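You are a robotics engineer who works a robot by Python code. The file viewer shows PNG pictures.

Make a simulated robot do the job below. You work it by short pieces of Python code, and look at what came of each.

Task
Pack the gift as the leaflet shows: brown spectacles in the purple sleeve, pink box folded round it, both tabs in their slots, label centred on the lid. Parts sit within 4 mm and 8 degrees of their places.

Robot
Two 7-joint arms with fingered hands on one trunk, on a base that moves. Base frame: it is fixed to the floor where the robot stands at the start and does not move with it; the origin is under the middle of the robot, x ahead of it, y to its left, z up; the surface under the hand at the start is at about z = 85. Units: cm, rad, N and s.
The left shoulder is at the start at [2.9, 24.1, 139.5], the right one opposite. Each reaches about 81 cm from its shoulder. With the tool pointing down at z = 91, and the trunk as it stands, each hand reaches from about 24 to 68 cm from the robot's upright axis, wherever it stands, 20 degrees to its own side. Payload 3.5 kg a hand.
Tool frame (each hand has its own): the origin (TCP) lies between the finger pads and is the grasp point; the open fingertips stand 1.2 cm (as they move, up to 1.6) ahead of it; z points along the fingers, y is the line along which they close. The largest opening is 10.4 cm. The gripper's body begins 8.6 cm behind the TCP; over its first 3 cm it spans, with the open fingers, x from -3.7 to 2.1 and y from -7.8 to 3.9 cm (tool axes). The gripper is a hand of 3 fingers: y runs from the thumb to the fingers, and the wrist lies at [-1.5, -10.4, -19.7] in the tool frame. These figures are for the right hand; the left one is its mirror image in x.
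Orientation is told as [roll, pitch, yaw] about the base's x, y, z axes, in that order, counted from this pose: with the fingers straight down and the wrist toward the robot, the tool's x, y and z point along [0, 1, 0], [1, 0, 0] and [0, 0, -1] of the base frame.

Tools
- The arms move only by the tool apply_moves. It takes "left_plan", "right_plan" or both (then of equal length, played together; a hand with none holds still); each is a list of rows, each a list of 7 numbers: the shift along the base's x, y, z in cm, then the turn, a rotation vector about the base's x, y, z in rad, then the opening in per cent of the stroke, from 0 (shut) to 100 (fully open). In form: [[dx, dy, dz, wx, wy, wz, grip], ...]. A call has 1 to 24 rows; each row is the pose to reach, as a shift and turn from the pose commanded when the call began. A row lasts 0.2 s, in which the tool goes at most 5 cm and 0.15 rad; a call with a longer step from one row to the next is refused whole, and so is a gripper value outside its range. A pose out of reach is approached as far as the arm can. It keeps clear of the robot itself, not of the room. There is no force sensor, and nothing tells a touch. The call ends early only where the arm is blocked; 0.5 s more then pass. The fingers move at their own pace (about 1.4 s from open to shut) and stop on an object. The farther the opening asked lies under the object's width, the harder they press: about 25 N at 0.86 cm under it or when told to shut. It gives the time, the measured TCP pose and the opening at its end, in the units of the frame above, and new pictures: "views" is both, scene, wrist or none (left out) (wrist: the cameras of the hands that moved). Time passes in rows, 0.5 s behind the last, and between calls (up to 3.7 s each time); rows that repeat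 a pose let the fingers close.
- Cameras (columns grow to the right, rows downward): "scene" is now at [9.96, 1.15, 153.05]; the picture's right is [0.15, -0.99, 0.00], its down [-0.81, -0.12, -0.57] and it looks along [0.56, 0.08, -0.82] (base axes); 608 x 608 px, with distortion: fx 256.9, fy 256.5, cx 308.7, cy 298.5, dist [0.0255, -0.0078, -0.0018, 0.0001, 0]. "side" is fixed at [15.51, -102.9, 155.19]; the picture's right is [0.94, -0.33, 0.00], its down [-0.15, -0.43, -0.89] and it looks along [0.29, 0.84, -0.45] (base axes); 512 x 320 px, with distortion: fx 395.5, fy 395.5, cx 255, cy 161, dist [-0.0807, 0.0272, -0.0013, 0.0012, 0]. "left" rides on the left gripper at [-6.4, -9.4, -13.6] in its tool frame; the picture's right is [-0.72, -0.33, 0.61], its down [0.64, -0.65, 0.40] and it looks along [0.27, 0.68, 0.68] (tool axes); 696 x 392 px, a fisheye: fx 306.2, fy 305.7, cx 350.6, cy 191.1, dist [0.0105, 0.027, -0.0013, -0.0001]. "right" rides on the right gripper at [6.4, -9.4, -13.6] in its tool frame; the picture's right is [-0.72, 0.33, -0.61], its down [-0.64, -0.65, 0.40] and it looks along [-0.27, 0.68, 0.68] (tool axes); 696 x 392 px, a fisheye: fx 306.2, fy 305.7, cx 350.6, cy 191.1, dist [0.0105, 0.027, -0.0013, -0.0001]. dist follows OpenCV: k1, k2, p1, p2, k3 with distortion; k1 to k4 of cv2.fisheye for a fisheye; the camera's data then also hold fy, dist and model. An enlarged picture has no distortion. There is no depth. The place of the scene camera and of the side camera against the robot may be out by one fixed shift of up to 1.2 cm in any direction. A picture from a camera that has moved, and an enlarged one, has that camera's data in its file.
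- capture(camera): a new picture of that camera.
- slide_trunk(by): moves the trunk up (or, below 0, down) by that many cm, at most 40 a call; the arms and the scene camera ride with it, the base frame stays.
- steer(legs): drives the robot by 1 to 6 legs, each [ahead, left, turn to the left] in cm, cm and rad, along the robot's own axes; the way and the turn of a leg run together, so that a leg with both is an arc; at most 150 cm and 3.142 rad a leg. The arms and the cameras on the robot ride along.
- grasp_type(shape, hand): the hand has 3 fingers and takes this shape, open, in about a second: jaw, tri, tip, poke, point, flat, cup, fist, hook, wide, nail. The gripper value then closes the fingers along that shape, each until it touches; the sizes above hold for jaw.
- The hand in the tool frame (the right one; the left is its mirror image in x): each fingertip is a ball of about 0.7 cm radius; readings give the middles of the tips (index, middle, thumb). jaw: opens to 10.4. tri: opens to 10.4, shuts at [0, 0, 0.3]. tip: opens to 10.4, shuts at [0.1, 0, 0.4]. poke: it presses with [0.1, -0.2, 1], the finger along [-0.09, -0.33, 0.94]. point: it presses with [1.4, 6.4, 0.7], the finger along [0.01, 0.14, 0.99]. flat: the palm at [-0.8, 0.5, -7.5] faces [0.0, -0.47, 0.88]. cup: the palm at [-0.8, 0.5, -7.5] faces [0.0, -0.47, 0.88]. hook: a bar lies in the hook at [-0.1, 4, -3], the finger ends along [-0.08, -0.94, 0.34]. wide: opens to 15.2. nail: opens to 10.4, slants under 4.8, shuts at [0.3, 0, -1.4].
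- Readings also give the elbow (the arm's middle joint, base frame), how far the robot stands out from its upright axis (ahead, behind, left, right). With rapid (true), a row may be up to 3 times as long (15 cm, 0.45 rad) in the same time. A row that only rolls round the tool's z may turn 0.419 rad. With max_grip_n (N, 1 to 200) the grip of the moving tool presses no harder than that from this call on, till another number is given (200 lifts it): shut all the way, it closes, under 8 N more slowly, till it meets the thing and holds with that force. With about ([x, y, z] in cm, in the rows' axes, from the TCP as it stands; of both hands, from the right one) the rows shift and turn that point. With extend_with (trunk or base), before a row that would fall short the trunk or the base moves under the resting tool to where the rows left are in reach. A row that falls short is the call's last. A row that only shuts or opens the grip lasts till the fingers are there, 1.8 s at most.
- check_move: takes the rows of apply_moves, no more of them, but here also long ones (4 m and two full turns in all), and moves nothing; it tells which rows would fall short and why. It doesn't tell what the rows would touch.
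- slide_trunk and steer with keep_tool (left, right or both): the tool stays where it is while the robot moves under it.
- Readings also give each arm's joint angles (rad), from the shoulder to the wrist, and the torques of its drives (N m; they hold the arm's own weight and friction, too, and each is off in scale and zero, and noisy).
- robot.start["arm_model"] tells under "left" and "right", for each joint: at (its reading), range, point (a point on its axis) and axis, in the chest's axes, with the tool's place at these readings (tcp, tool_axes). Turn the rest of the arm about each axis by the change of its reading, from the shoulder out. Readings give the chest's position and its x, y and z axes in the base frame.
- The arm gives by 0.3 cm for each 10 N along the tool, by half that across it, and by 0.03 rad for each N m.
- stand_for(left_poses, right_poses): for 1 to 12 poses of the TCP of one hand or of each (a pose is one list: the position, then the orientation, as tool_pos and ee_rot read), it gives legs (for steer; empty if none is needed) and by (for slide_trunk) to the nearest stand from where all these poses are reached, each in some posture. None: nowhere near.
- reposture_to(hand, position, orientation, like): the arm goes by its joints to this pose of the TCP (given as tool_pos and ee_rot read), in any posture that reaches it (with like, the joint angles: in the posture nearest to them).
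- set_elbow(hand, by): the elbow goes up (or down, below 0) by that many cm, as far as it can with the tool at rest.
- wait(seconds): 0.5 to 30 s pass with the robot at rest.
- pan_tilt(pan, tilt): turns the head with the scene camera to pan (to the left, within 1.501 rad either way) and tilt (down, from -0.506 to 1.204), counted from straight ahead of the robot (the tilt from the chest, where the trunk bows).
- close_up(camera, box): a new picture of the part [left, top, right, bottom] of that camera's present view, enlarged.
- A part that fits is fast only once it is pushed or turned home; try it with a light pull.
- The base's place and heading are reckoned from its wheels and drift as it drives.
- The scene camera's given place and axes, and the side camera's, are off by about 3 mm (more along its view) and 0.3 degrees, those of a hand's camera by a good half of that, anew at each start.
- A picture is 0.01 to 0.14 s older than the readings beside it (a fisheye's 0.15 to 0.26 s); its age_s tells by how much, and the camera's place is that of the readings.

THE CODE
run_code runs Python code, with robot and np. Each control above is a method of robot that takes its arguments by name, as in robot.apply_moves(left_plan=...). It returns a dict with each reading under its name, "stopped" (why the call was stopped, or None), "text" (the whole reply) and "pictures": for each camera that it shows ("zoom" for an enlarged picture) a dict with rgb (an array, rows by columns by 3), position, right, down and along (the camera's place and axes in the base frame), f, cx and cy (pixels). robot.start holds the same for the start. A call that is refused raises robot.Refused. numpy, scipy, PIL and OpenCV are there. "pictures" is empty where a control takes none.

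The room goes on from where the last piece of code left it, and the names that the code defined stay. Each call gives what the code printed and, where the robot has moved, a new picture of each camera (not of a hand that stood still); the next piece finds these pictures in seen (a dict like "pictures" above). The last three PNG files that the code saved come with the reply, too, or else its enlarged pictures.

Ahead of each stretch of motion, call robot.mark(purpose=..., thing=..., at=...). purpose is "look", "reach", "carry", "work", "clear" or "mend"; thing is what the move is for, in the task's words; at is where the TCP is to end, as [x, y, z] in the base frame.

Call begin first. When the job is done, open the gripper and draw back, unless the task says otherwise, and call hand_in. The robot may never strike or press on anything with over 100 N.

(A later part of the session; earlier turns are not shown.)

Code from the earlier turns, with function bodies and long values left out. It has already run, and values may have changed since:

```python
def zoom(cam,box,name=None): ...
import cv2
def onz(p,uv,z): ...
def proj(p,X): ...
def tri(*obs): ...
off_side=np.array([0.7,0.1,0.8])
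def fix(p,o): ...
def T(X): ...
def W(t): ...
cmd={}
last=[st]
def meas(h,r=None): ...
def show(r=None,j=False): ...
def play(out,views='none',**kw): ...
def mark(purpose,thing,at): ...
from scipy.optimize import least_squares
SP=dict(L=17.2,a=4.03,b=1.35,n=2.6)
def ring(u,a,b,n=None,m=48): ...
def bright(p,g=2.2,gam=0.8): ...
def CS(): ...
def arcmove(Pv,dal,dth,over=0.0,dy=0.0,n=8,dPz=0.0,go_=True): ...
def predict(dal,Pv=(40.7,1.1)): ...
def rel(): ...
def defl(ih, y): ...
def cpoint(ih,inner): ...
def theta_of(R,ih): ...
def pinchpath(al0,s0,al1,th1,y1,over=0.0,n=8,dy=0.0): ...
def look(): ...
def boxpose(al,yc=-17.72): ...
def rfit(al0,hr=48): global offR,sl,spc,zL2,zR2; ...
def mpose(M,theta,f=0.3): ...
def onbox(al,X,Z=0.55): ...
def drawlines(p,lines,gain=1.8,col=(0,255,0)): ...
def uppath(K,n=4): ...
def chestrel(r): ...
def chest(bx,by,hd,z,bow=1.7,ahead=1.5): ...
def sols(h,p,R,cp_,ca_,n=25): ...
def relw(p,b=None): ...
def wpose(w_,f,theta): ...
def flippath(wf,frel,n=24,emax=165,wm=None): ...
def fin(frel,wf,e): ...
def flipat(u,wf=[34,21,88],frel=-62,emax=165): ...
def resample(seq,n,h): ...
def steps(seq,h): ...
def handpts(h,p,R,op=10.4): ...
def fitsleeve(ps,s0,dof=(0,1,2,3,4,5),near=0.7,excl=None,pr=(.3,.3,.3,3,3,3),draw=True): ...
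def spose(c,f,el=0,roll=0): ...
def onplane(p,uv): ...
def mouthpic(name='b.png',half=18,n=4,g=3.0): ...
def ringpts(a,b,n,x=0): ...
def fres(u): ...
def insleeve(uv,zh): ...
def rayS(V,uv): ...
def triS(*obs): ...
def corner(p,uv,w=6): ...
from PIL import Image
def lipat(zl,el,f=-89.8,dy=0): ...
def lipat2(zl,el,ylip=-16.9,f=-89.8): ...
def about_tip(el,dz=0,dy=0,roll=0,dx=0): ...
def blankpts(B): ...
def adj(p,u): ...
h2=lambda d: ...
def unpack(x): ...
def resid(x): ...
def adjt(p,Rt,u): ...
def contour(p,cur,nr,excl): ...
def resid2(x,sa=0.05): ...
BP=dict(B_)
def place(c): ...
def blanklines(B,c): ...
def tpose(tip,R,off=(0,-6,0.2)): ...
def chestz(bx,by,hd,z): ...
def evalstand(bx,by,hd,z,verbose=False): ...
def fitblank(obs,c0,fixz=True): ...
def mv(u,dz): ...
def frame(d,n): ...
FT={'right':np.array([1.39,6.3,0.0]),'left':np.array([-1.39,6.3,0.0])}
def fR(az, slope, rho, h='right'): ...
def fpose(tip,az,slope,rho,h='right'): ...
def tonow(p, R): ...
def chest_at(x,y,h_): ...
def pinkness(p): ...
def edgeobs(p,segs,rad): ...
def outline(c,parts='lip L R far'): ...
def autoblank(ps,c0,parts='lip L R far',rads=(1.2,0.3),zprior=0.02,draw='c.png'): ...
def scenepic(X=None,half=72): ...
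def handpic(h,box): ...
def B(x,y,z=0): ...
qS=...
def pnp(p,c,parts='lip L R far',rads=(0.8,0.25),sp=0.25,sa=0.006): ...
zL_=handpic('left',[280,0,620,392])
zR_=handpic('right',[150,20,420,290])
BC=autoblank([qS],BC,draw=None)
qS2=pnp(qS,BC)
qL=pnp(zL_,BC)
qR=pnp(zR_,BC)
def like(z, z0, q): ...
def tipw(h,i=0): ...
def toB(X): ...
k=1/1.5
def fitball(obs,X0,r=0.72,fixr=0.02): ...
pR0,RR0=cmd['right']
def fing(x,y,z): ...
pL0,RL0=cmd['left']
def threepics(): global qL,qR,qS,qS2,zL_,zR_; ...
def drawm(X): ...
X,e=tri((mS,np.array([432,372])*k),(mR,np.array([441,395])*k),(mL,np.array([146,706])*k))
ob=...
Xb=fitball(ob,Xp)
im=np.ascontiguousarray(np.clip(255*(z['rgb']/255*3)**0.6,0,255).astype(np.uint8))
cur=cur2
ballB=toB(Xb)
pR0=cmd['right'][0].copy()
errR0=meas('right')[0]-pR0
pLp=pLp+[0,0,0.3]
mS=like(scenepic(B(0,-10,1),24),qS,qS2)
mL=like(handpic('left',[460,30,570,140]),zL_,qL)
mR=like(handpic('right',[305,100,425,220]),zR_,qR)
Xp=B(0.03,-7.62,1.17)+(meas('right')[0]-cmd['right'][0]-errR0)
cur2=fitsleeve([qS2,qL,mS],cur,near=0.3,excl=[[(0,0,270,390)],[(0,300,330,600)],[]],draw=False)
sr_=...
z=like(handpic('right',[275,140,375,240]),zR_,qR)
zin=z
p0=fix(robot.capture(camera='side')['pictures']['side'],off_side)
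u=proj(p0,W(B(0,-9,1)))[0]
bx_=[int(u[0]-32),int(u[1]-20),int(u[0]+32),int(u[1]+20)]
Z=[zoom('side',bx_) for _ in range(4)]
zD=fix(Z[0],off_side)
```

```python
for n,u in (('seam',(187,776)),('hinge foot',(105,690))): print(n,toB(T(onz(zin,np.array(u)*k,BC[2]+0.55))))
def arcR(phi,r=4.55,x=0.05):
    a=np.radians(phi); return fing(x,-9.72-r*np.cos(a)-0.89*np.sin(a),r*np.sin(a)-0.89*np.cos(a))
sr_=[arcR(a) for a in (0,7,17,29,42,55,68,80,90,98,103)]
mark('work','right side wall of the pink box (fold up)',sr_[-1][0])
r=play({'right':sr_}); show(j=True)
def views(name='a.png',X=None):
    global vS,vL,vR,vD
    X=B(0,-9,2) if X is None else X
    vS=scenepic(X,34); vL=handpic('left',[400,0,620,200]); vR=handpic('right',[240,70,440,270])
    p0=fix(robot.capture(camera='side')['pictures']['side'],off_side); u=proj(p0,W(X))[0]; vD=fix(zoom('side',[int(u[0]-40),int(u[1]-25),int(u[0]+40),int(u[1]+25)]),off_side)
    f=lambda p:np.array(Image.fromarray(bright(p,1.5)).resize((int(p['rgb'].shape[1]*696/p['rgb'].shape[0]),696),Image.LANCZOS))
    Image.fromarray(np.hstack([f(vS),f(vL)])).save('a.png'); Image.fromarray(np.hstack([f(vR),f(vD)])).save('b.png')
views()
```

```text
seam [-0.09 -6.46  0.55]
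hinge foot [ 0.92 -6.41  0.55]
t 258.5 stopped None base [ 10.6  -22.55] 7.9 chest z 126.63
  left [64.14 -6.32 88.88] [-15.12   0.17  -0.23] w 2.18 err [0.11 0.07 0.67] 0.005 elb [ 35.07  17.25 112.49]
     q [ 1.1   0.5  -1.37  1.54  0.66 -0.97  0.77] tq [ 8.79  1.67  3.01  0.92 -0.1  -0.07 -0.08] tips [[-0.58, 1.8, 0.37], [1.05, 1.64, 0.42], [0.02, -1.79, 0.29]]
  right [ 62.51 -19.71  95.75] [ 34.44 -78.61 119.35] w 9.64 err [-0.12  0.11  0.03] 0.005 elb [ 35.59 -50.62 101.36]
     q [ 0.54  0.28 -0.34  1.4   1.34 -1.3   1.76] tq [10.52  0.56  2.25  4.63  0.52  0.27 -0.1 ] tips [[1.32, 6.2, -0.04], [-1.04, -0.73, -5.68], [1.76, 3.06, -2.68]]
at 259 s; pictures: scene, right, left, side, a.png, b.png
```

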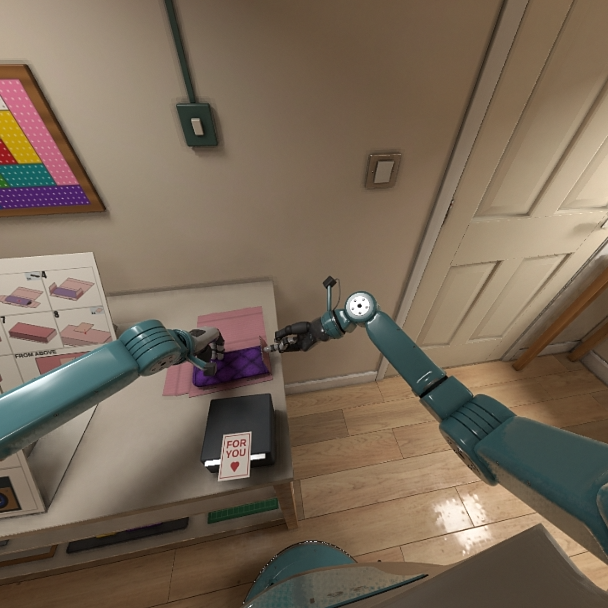

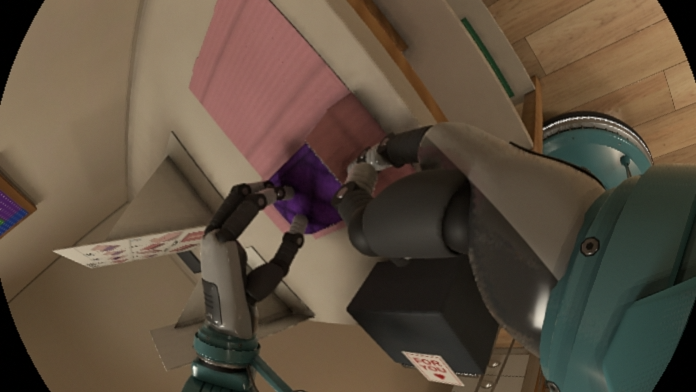

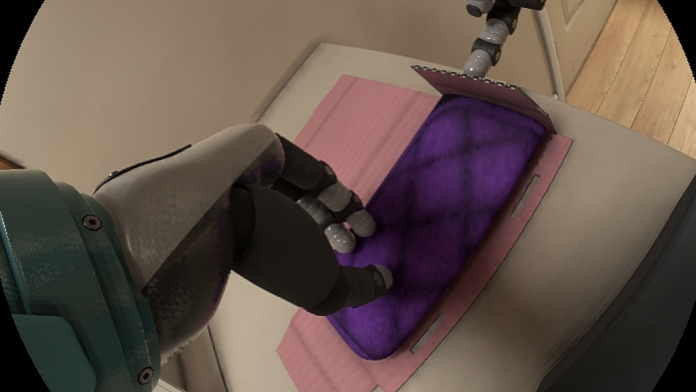

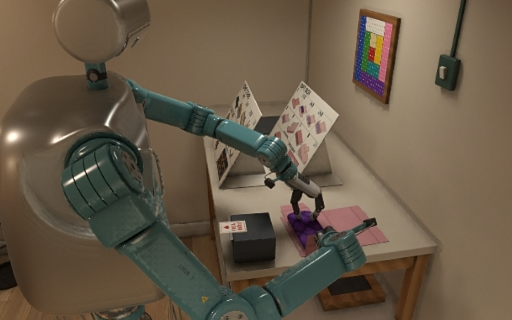

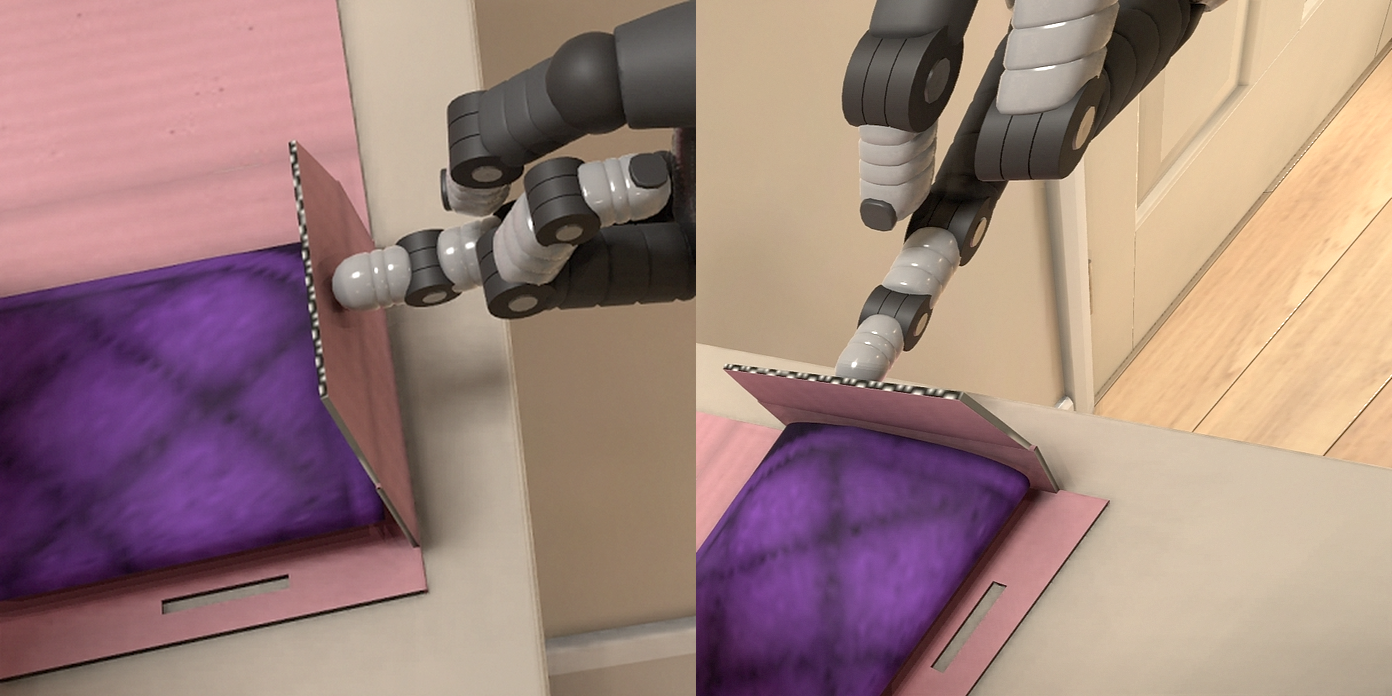

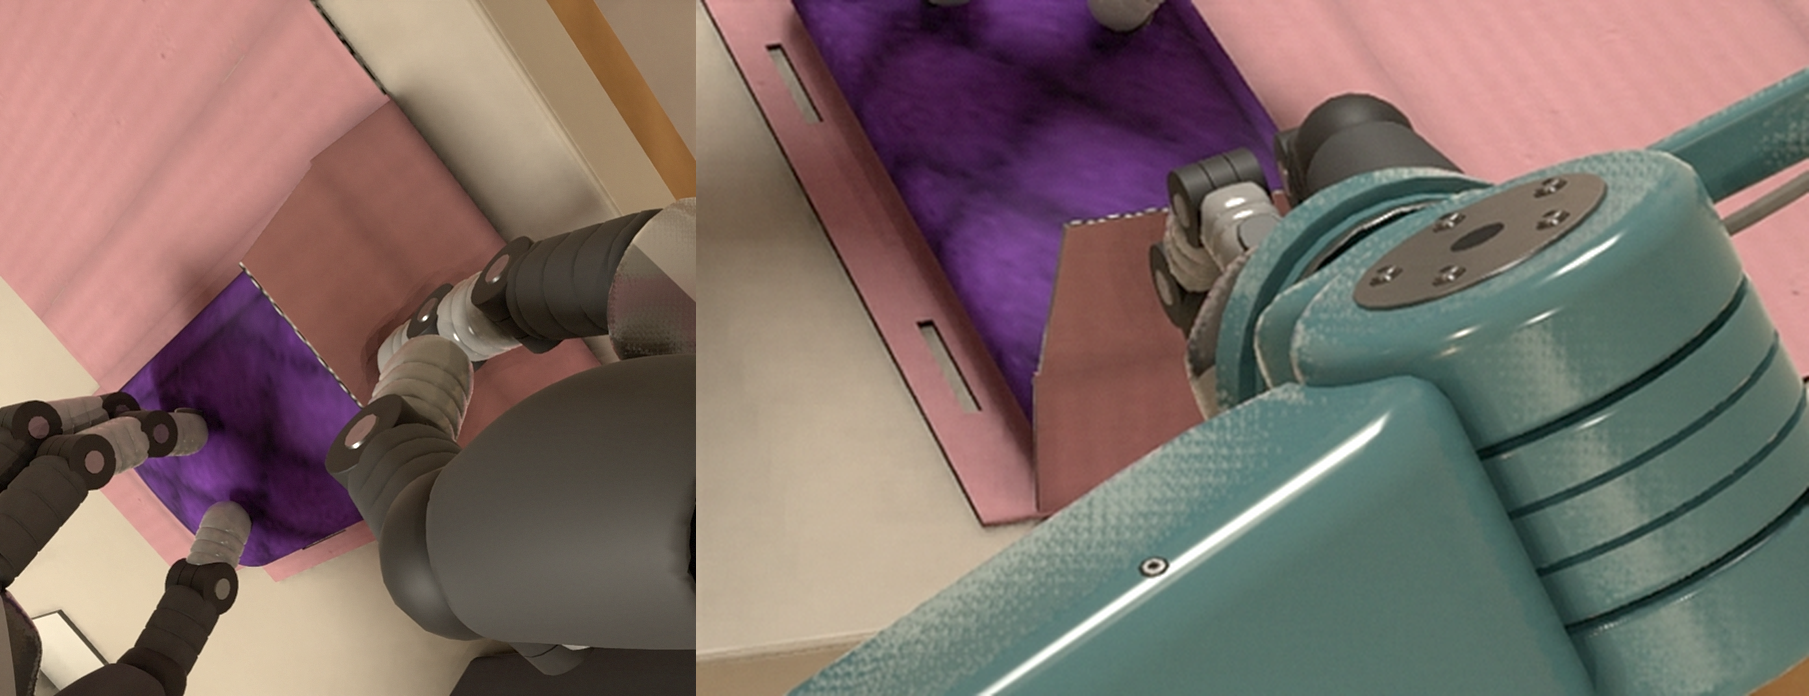

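```python
def sidepts(s,f1,f2):
    a=np.radians(f1); b=np.radians(f1+f2); h0=np.array([s*BP['hl'],-0.09]); h1=h0+BP['wh']*np.array([s*np.cos(a),np.sin(a)]); h2=h1+BP['fl']*np.array([s*np.cos(b),np.sin(b)])
    return {'0f':B(-BP['wd'],*h0),'0b':B(BP['wd'],*h0),'1f':B(-BP['wd'],*h1),'1b':B(BP['wd'],*h1),'2f':B(-BP['ft'],*h2),'2b':B(BP['ft'],*h2)}
def fitside(s,obs,x0=(90,0)):
    f=lambda u:np.concatenate([(proj(p,W(np.array([sidepts(s,*u)[k] for k in o])))-np.array(list(o.values()))*sc).ravel() for p,o,sc in obs])
    r_=least_squares(f,x0); print('wall %.1f flap %.1f'%tuple(r_.x),'res px',np.abs(r_.fun).max().round(1)); return r_.x
def sidelines(s,f1,f2):
    d=sidepts(s,f1,f2); return [[d[k] for k in ('0f','1f','2f','2b','1b','0b')],[d['1f'],d['1b']]]
qS=scenepic(); zL_=handpic('left',[280,0,620,392]); qS2=pnp(qS,BC,'lip L far'); qL=pnp(zL_,BC,'lip L far')
fitside(-1,[(like(vS,qS,qS2),{'1f':(379,486),'2f':(322,395),'2b':(292,143)},608/696),(like(vL,zL_,qL),{'1f':(340,447),'2f':(265,393),'2b':(29,368)},1)])
sr_=[fing(0.05,-9.9,4.7),fing(0.05,-10.9,4.8),fing(0.05,-12.0,4.9),fing(0.05,-12.6,5.0)]
mark('clear','right side wall of the pink box',sr_[-1][0])
r=play({'right':sr_}); show(j=True); views()
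```

```text
pnp n 144 shift [-0.02  0.05 -0.1 ] rot deg [-0.03  0.01 -0.02] med 0.22 mm
pnp n 123 shift [ 0.26  0.07 -0.02] rot deg [-0.07  0.29 -0.25] med 0.14 mm
wall 101.3 flap 5.9 res px 3.6
t 259.8 stopped None base [ 10.6  -22.55] 7.9 chest z 126.63
  left [64.16 -6.32 88.89] [-15.12   0.29  -0.34] w 2.17 err [0.13 0.07 0.68] 0.008 elb [ 35.07  17.25 112.49]
     q [ 1.1   0.5  -1.37  1.54  0.66 -0.97  0.77] tq [ 8.91  1.34  2.76  0.86 -0.08 -0.25 -0.1 ] tips [[-0.68, 1.71, 0.42], [1.05, 1.64, 0.42], [-0.05, -2.02, 0.3]]
  right [ 62.9  -22.75  95.9 ] [ 34.84 -78.61 119.81] w 9.64 err [ 0.07  0.1  -0.19] 0.005 elb [ 35.16 -52.36 101.86]
     q [ 0.53  0.34 -0.3   1.41  1.39 -1.34  1.73] tq [10.35  2.41  3.01  5.01  0.71  0.27 -0.09] tips [[1.38, 6.31, -0.04], [-1.04, -0.73, -5.68], [1.76, 3.06, -2.68]]
at 260 s; pictures: scene, right, side, a.png, b.png
```

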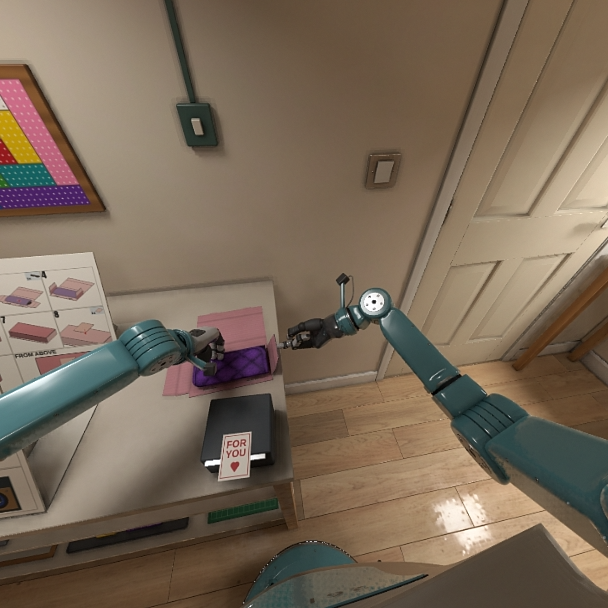

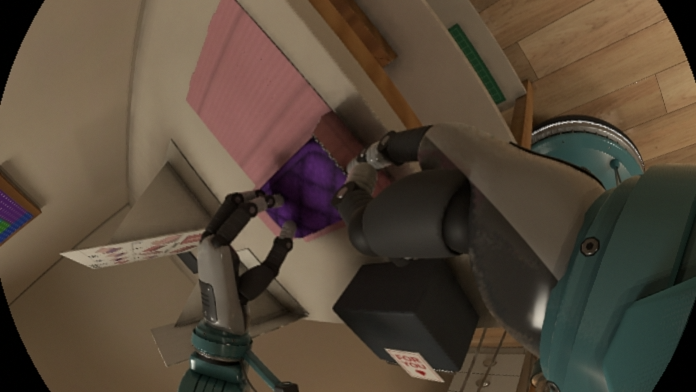

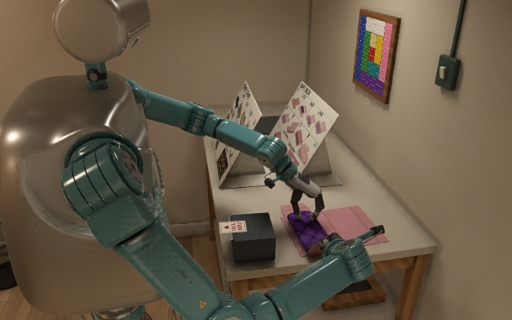

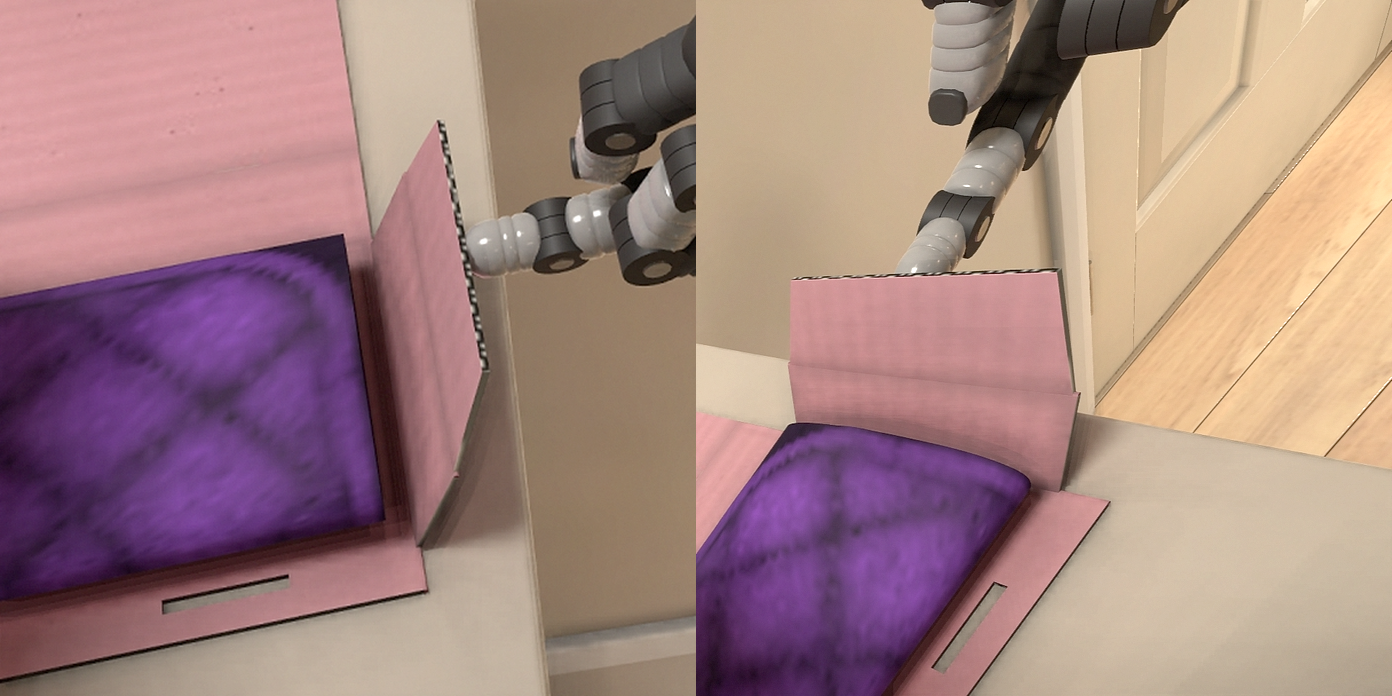

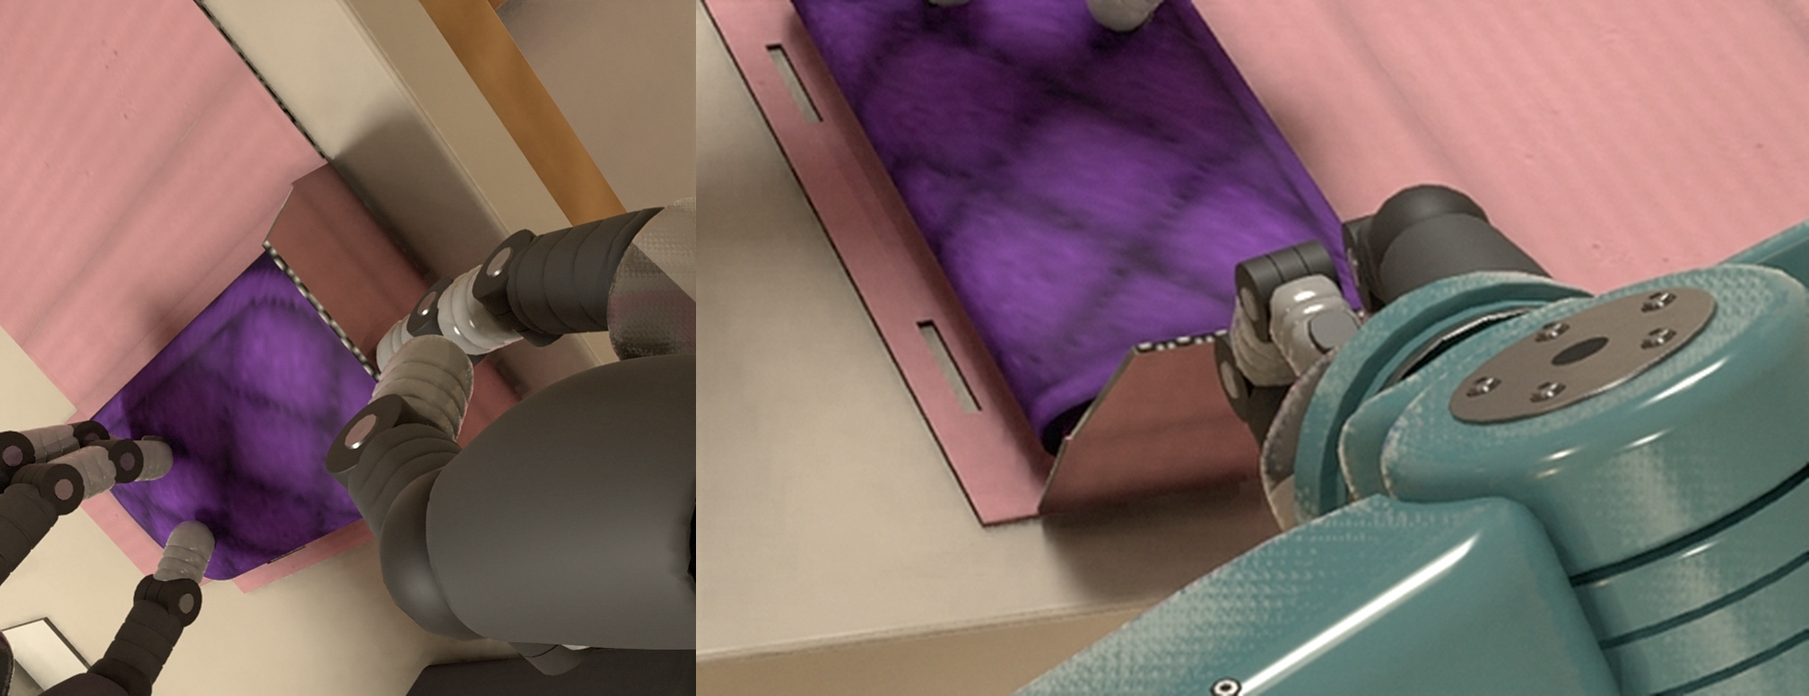

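```python
a_=fitside(-1,[(like(vS,qS,qS2),{'1f':(457,475),'2f':(484,369),'2b':(440,122)},608/696),(like(vL,zL_,qL),{'1f':(382,393),'2f':(362,271),'2b':(96,278),'1b':(92,364)},1)],(70,0))
d=sidepts(-1,*a_); print({k_:toB(v) for k_,v in d.items()})
Xp=B(0.05,-12.6,5.0)+(meas('right')[0]-cmd['right'][0]-errR0); print(toB(Xp))
n_=np.cross(d['2f']-d['1f'],d['1b']-d['1f']); n_/=np.linalg.norm(n_); print('dist to flap plane',abs((Xp-d['1f'])@n_))
z=zoom('right',[350,140,400,190]); Image.fromarray(bright(z,1.6)).save('a.png')
z=scenepic(B(0,-12,5),14); Image.fromarray(bright(z,1.6)).save('b.png')
```

```text
wall 66.0 flap 4.1 res px 3.8
{'0f': array([-4.68, -9.72, -0.09]), '0b': array([ 4.68, -9.72, -0.09]), '1f': array([ -4.68, -10.92,   2.6 ]), '1b': array([  4.68, -10.92,   2.6 ]), '2f': array([ -3.88, -11.94,   5.4 ]), '2b': array([  3.88, -11.94,   5.4 ])}
[  0.06 -12.55   4.7 ]
dist to flap plane 0.8158014524022589
at 260 s; pictures: a.png, b.png
```

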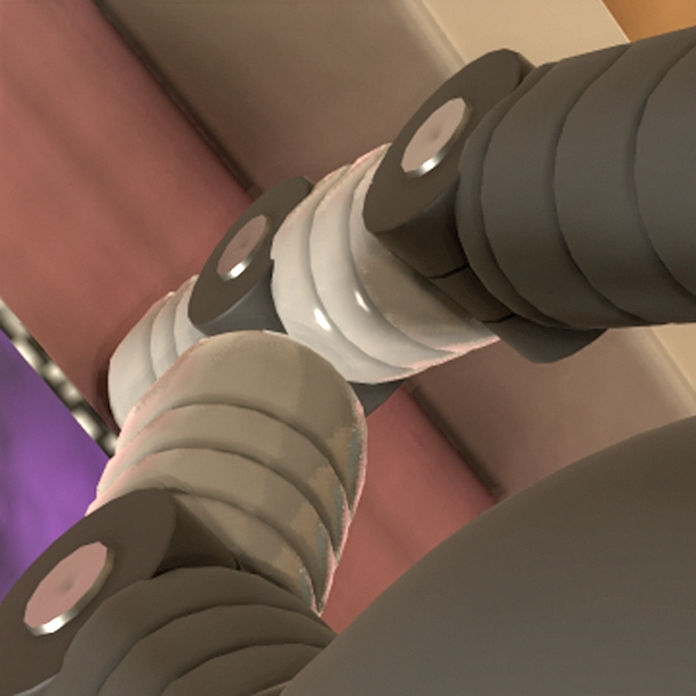

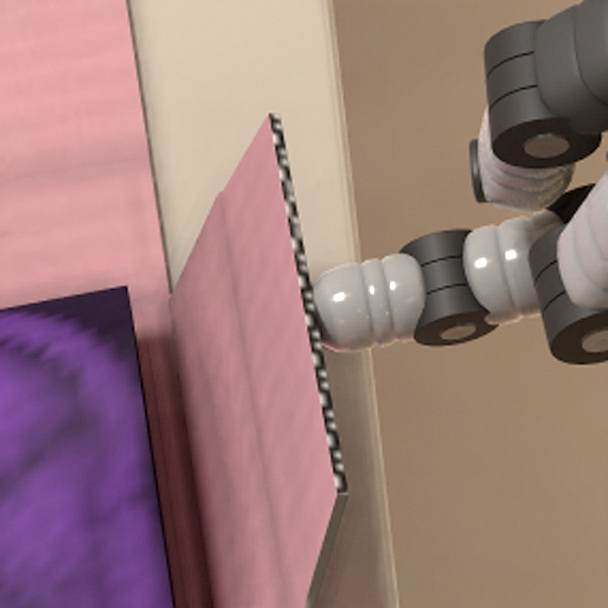

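```python
sr_=[fing(0.05,-13.2,4.2),fing(0.05,-14.0,3.2),fing(0.05,-14.6,2.1),fing(0.05,-14.9,1.3)]
mark('clear','right side wall of the pink box',sr_[-1][0])
r=play({'right':sr_}); show(j=True); views(X=B(0,-11,2))
```

```text
t 261.1 stopped None base [ 10.6  -22.55] 7.9 chest z 126.63
  left [64.12 -6.32 88.93] [-15.12   0.06  -0.23] w 1.89 err [0.09 0.07 0.72] 0.005 elb [ 35.07  17.25 112.49]
     q [ 1.1   0.5  -1.37  1.54  0.66 -0.97  0.77] tq [ 9.25  0.94  2.67  0.33 -0.16 -0.18 -0.14] tips [[-0.6, 1.86, 0.36], [1.05, 1.64, 0.42], [-0.04, -1.85, 0.28]]
  right [ 62.9  -25.05  92.26] [ 35.18 -78.5  120.26] w 9.64 err [-0.07  0.1  -0.13] 0.003 elb [ 34.69 -52.47 101.49]
     q [ 0.5   0.35 -0.28  1.29  1.42 -1.33  1.58] tq [10.    1.94  2.61  5.03  0.55  0.29 -0.09] tips [[1.38, 6.31, -0.04], [-1.04, -0.73, -5.68], [1.76, 3.06, -2.68]]
at 261 s; pictures: scene, right, side, a.png, b.png
```

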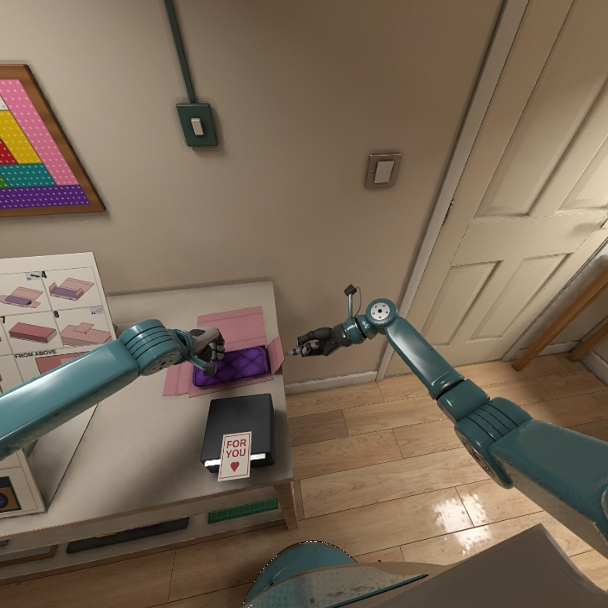

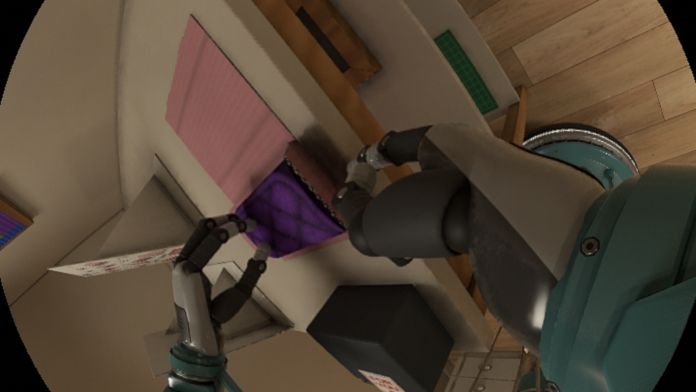

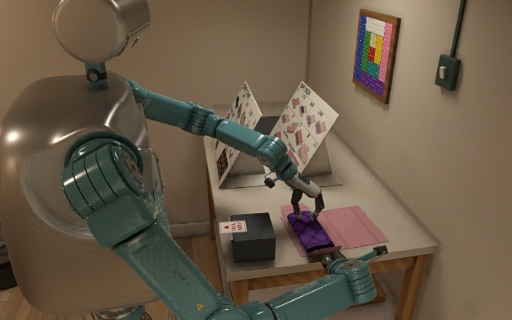

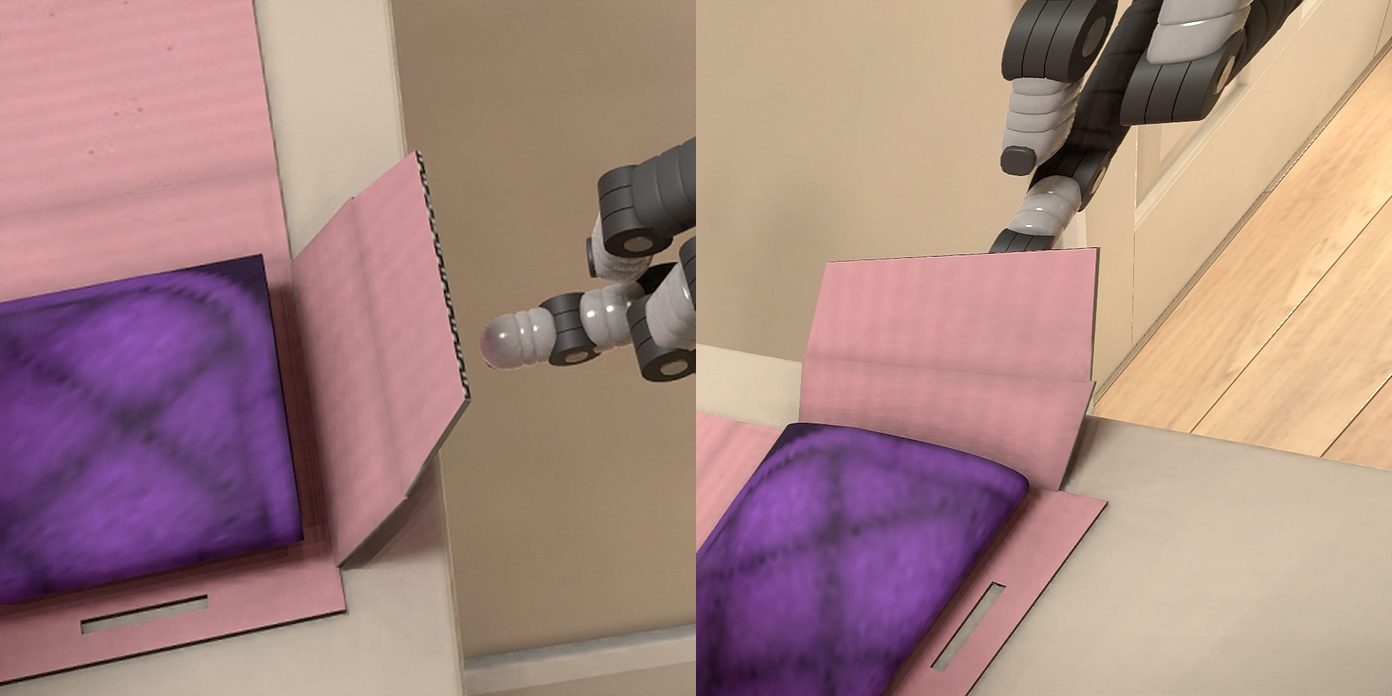

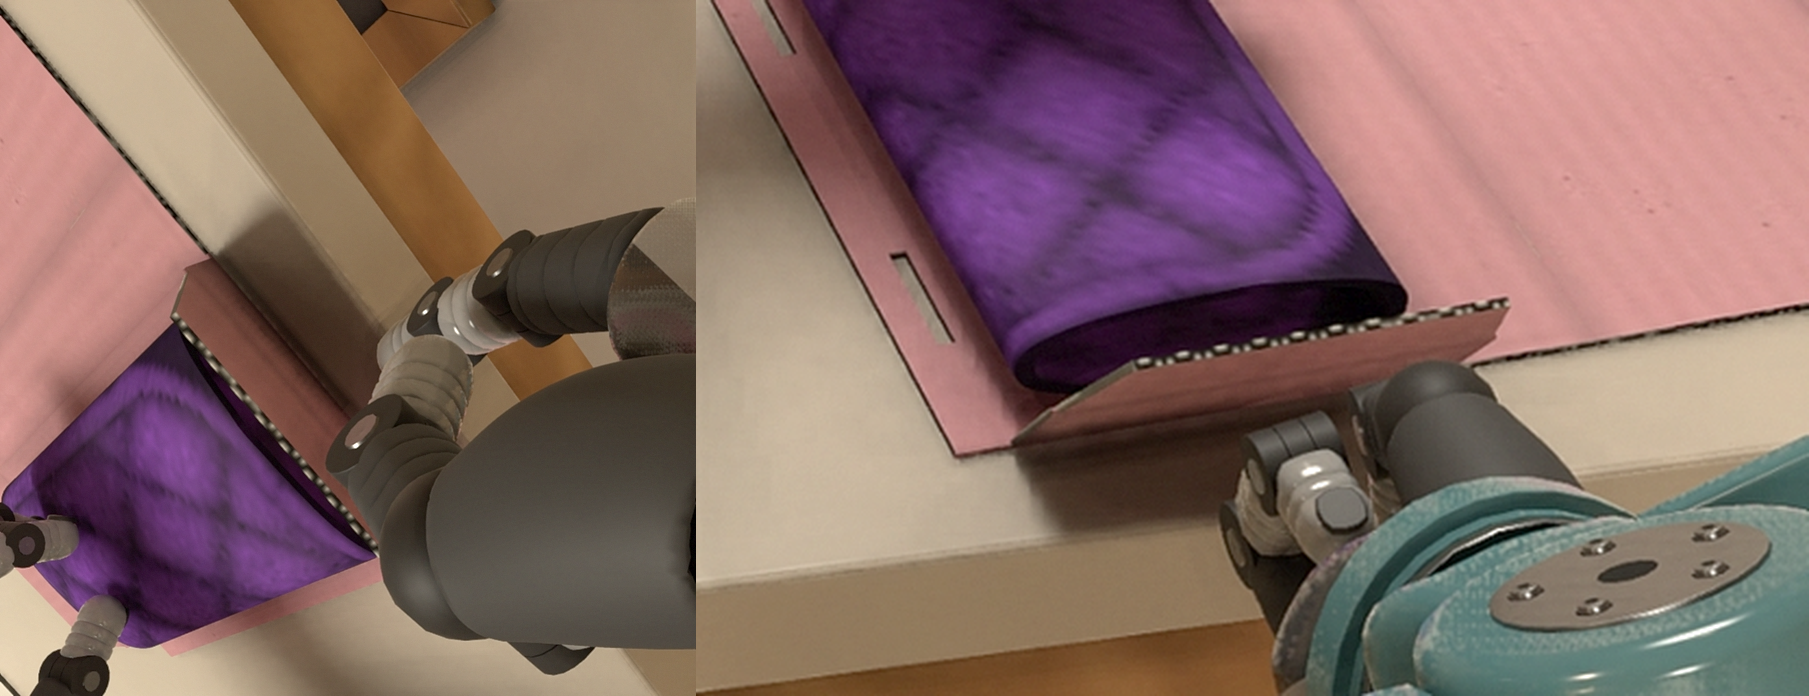

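```python
a_=fitside(-1,[(like(vS,qS,qS2),{'1f':(406,496),'2f':(466,399),'2b':(418,151),'1b':(353,197)},608/696),(like(vL,zL_,qL),{'1f':(397,381),'2f':(402,248),'2b':(132,263),'1b':(107,354)},1)],(55,0))
print(robot.start['text'][:3000])
```

```text
wall 50.0 flap 3.1 res px 10.4
t: 0.0
left_tool_pos: [36.31, 19.0, 113.07]
left_ee_rot: [0.001, 0.0, 0.0]
left_gripper_width: 10.39
left_shape: jaw
left_fingertips: [[-0.6, 5.83, 0.3], [1.05, 5.89, 0.41], [-0.01, -5.84, 0.17]]
left_joint angles: [0.218, 0.225, -0.271, 2.489, 0.086, -1.991, 0.377]
left_joint torques: [6.39, 0.6, 1.67, 3.43, -0.17, 0.6, 0.02]
left_elbow: [11.38, 30.12, 111.15]
right_tool_pos: [41.62, -21.69, 110.99]
right_ee_rot: [0.0, 0.002, -0.001]
right_gripper_width: 10.36
right_shape: jaw
right_fingertips: [[0.63, 5.75, 0.31], [-1.07, 5.96, 0.31], [-0.01, -5.89, 0.22]]
right_joint angles: [0.248, 0.216, -0.152, 2.274, 0.136, -1.817, 0.262]
right_joint torques: [7.45, 1.15, 1.39, 4.01, -0.13, 0.55, 0.03]
right_elbow: [12.23, -30.1, 111.5]
trunk travel left (down, up): [-49.0, 26.4]
robot x, y, heading: [-0.51, 0.14, 0.002]
stands out: [49.3, 24.0, 36.2, 35.9]
chest position: [0.95, 0.04, 139.75]
chest axes: [[0.9997, 0.0, -0.0256], [0.0, 1.0, 0.0], [0.0256, 0.0, 0.9997]]
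head pan, tilt: [0.147, 0.967]
at 261 s; pictures: none, as the robot has not moved
```

```python
offF=pR0+RR0@FT['right']-B(*ballB)   # model tip minus true ball
def fing2(x,y,z,slope=2,rho=80,az=93.6): return fpose(B(x,y,z)+offF,az,slope,rho)+(100,)
print(fing2(0,-10,3)[0],fing(0,-10,3)[0])
def flapball(s,f1,psi,r=2.0,off=0.82):
    a,b=np.radians(f1),np.radians(psi); A_=np.array([s*(BP['hl']+BP['wh']*np.cos(a)),-0.09+BP['wh']*np.sin(a)])
    return A_+r*np.array([s*np.cos(b),np.sin(b)])+off*np.array([s*np.sin(b),-np.cos(b)])
st_=[(42,45,1.7,3),(56,59,1.7,6),(72,75,1.8,9),(88,92,1.9,13),(100,108,2.0,17),(102,125,2.0,21),(102,143,2.0,25),(102,160,2.0,28),(102,173,2.0,30),(102,182,2.0,31)]
sr_=[fing2(0.05,*flapball(-1,a,b,r_),sl) for a,b,r_,sl in st_]
for a,b,r_,sl in st_: print(flapball(-1,a,b,r_))
mark('work','right side wall and dust flap of the pink box (fold in)',sr_[-1][0])
r=play({'right':sr_}); show(j=True); views(X=B(0,-9,2))
```

```text
[ 62.61 -20.26  94.09] [ 62.61 -20.26  94.09]
[-13.69   2.5 ]
[-12.95   3.39]
[-11.89   4.24]
[-10.58   4.78]
[-9.37  4.97]
[-8.64  4.9 ]
[-8.01  4.65]
[-7.51  4.24]
[-7.23  3.85]
[-7.08  3.54]
t 263.6 stopped None base [ 10.6  -22.55] 7.9 chest z 126.74
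  left [64.16 -6.46 88.8 ] [-15.12   0.06  -0.23] w 2.13 err [ 0.13 -0.07  0.59] 0.005 elb [ 34.64  17.57 112.4 ]
     q [ 1.1   0.5  -1.37  1.54  0.66 -0.97  0.76] tq [ 8.45  0.76  2.8   0.94 -0.03  0.12  0.02] tips [[-0.59, 1.66, 0.34], [1.05, 1.64, 0.42], [-0.04, -1.85, 0.28]]
  right [ 62.28 -14.25  94.14] [-61.82 -65.2   20.8 ] w 9.64 err [-0.01  0.03 -0.01] 0.005 elb [ 40.18 -46.62 104.67]
     q [ 0.77  0.2  -0.67  1.46  0.9  -1.46  2.2 ] tq [10.53 -1.02  2.89  3.82  0.18  0.19 -0.1 ] tips [[1.4, 6.03, 0.02], [-1.04, -0.73, -5.68], [1.76, 3.06, -2.68]]
at 264 s; pictures: scene, right, left, side, a.png, b.png
```

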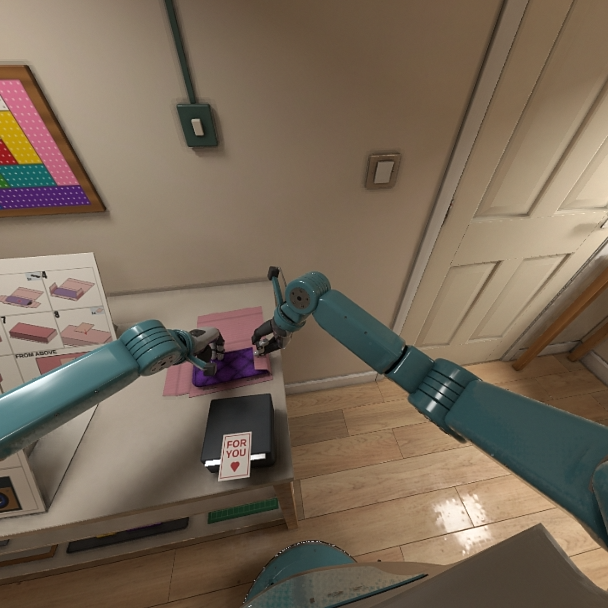

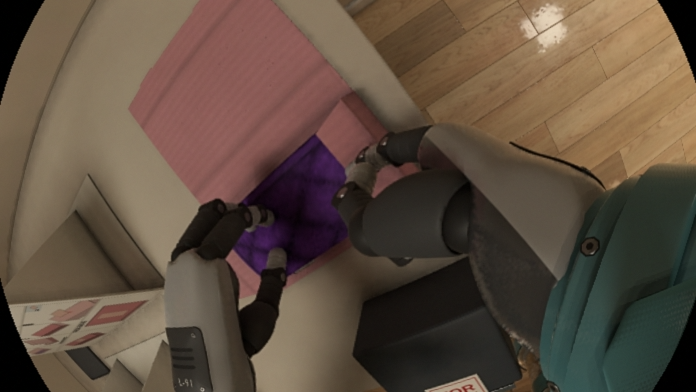

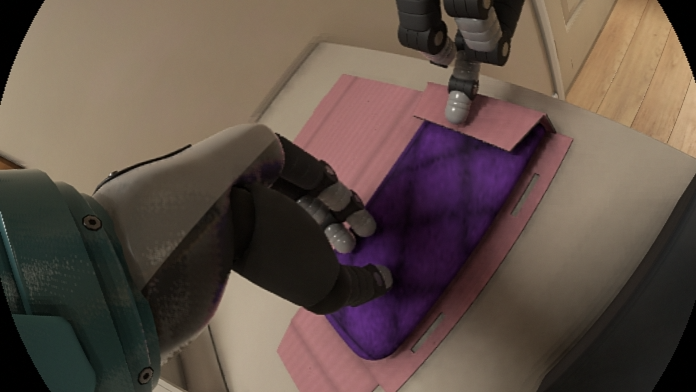

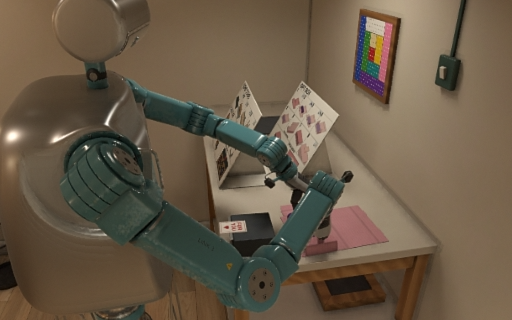

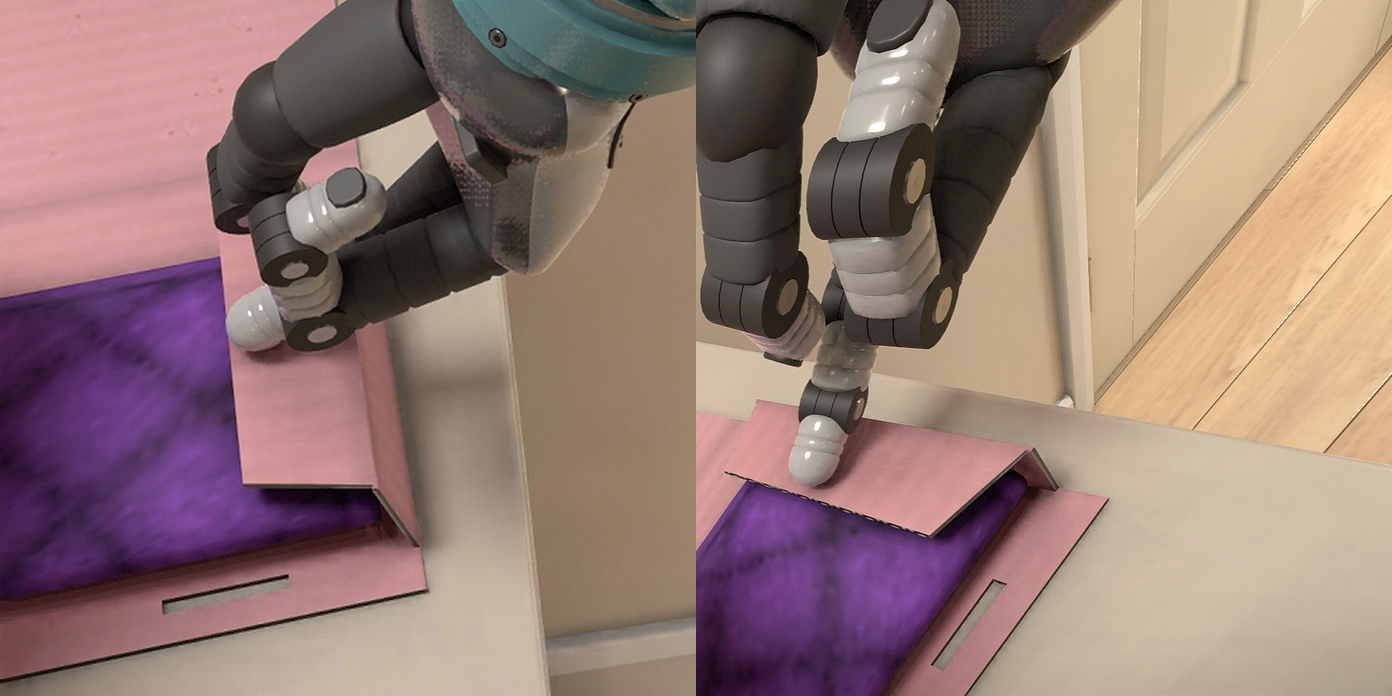

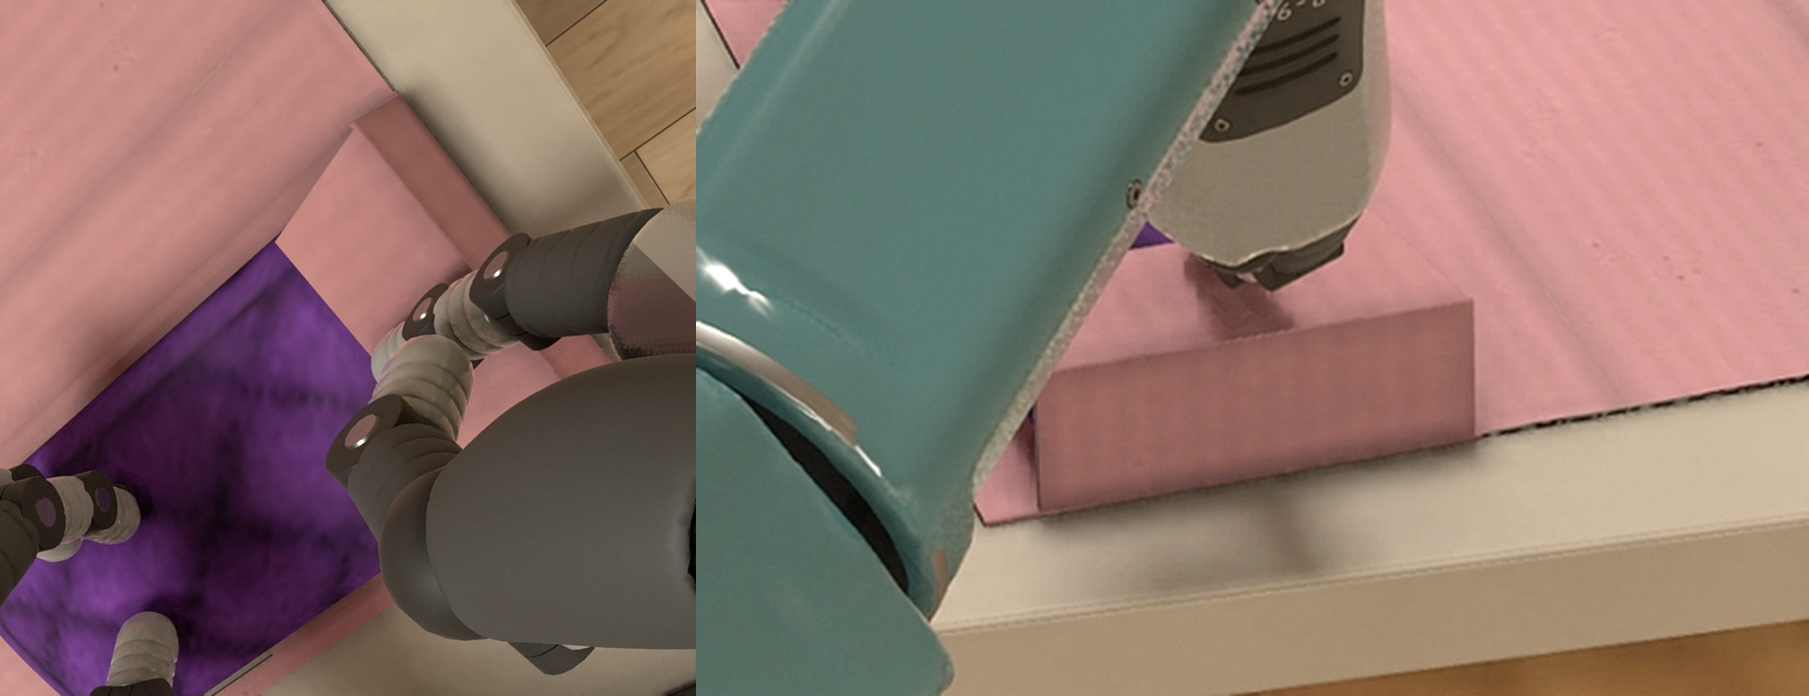

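```python
qS=scenepic(); zL_=handpic('left',[280,0,620,392]); qS2=pnp(qS,BC,'lip L far'); qL=pnp(zL_,BC,'lip L far')
a_=fitside(-1,[(like(vS,qS,qS2),{'1f':(375,488),'2f':(243,486)},608/696),(like(vL,zL_,qL),{'1f':(334,450),'2f':(236,536),'2b':(28,472),'1b':(60,402)},1)],(100,80))
r=robot.wait(seconds=3); last[0]=r
sr_=[fing2(0.05,y_,z_,sl) for y_,z_,sl in ((-7.3,4.2,31),(-7.9,5.3,31),(-9.0,6.6,31),(-10.5,7.6,31),(-12,8.0,31),(-13,8.0,31))]
mark('clear','right side wall and dust flap of the pink box',sr_[-1][0])
r=play({'right':sr_}); show(j=True); views(X=B(0,-10,2))
```

```text
pnp n 131 shift [-0.04  0.07 -0.09] rot deg [ 0.01  0.02 -0.13] med 0.24 mm
pnp n 124 shift [-0.01  0.21  0.02] rot deg [ 0.03  0.25 -0.29] med 0.16 mm
wall 104.2 flap 74.7 res px 3.0
t 268.3 stopped None base [ 10.6  -22.55] 7.9 chest z 126.74
  left [64.2  -6.48 88.78] [-15.12   0.06  -0.23] w 2.28 err [ 0.18 -0.08  0.57] 0.005 elb [ 34.99  17.39 112.19]
     q [ 1.1   0.5  -1.37  1.54  0.66 -0.97  0.77] tq [ 8.54  0.85  2.92  1.41  0.02 -0.01  0.02] tips [[-0.57, 1.7, 0.34], [1.05, 1.64, 0.42], [-0.07, -1.96, 0.31]]
  right [ 62.57 -19.95  98.62] [-61.87 -65.37  20.68] w 0.01 err [-0.09  0.24  0.01] 0.005 elb [ 40.59 -50.77 105.74]
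     q [ 0.77  0.33 -0.56  1.61  1.   -1.6   2.2 ] tq [11.75  0.7   3.56  3.93  0.23  0.37 -0.12] tips [[1.39, 6.31, 0.07], [-1.04, -0.73, -5.68], [1.76, 3.06, -2.68]]
at 268 s; pictures: scene, right, side, a.png, b.png
```

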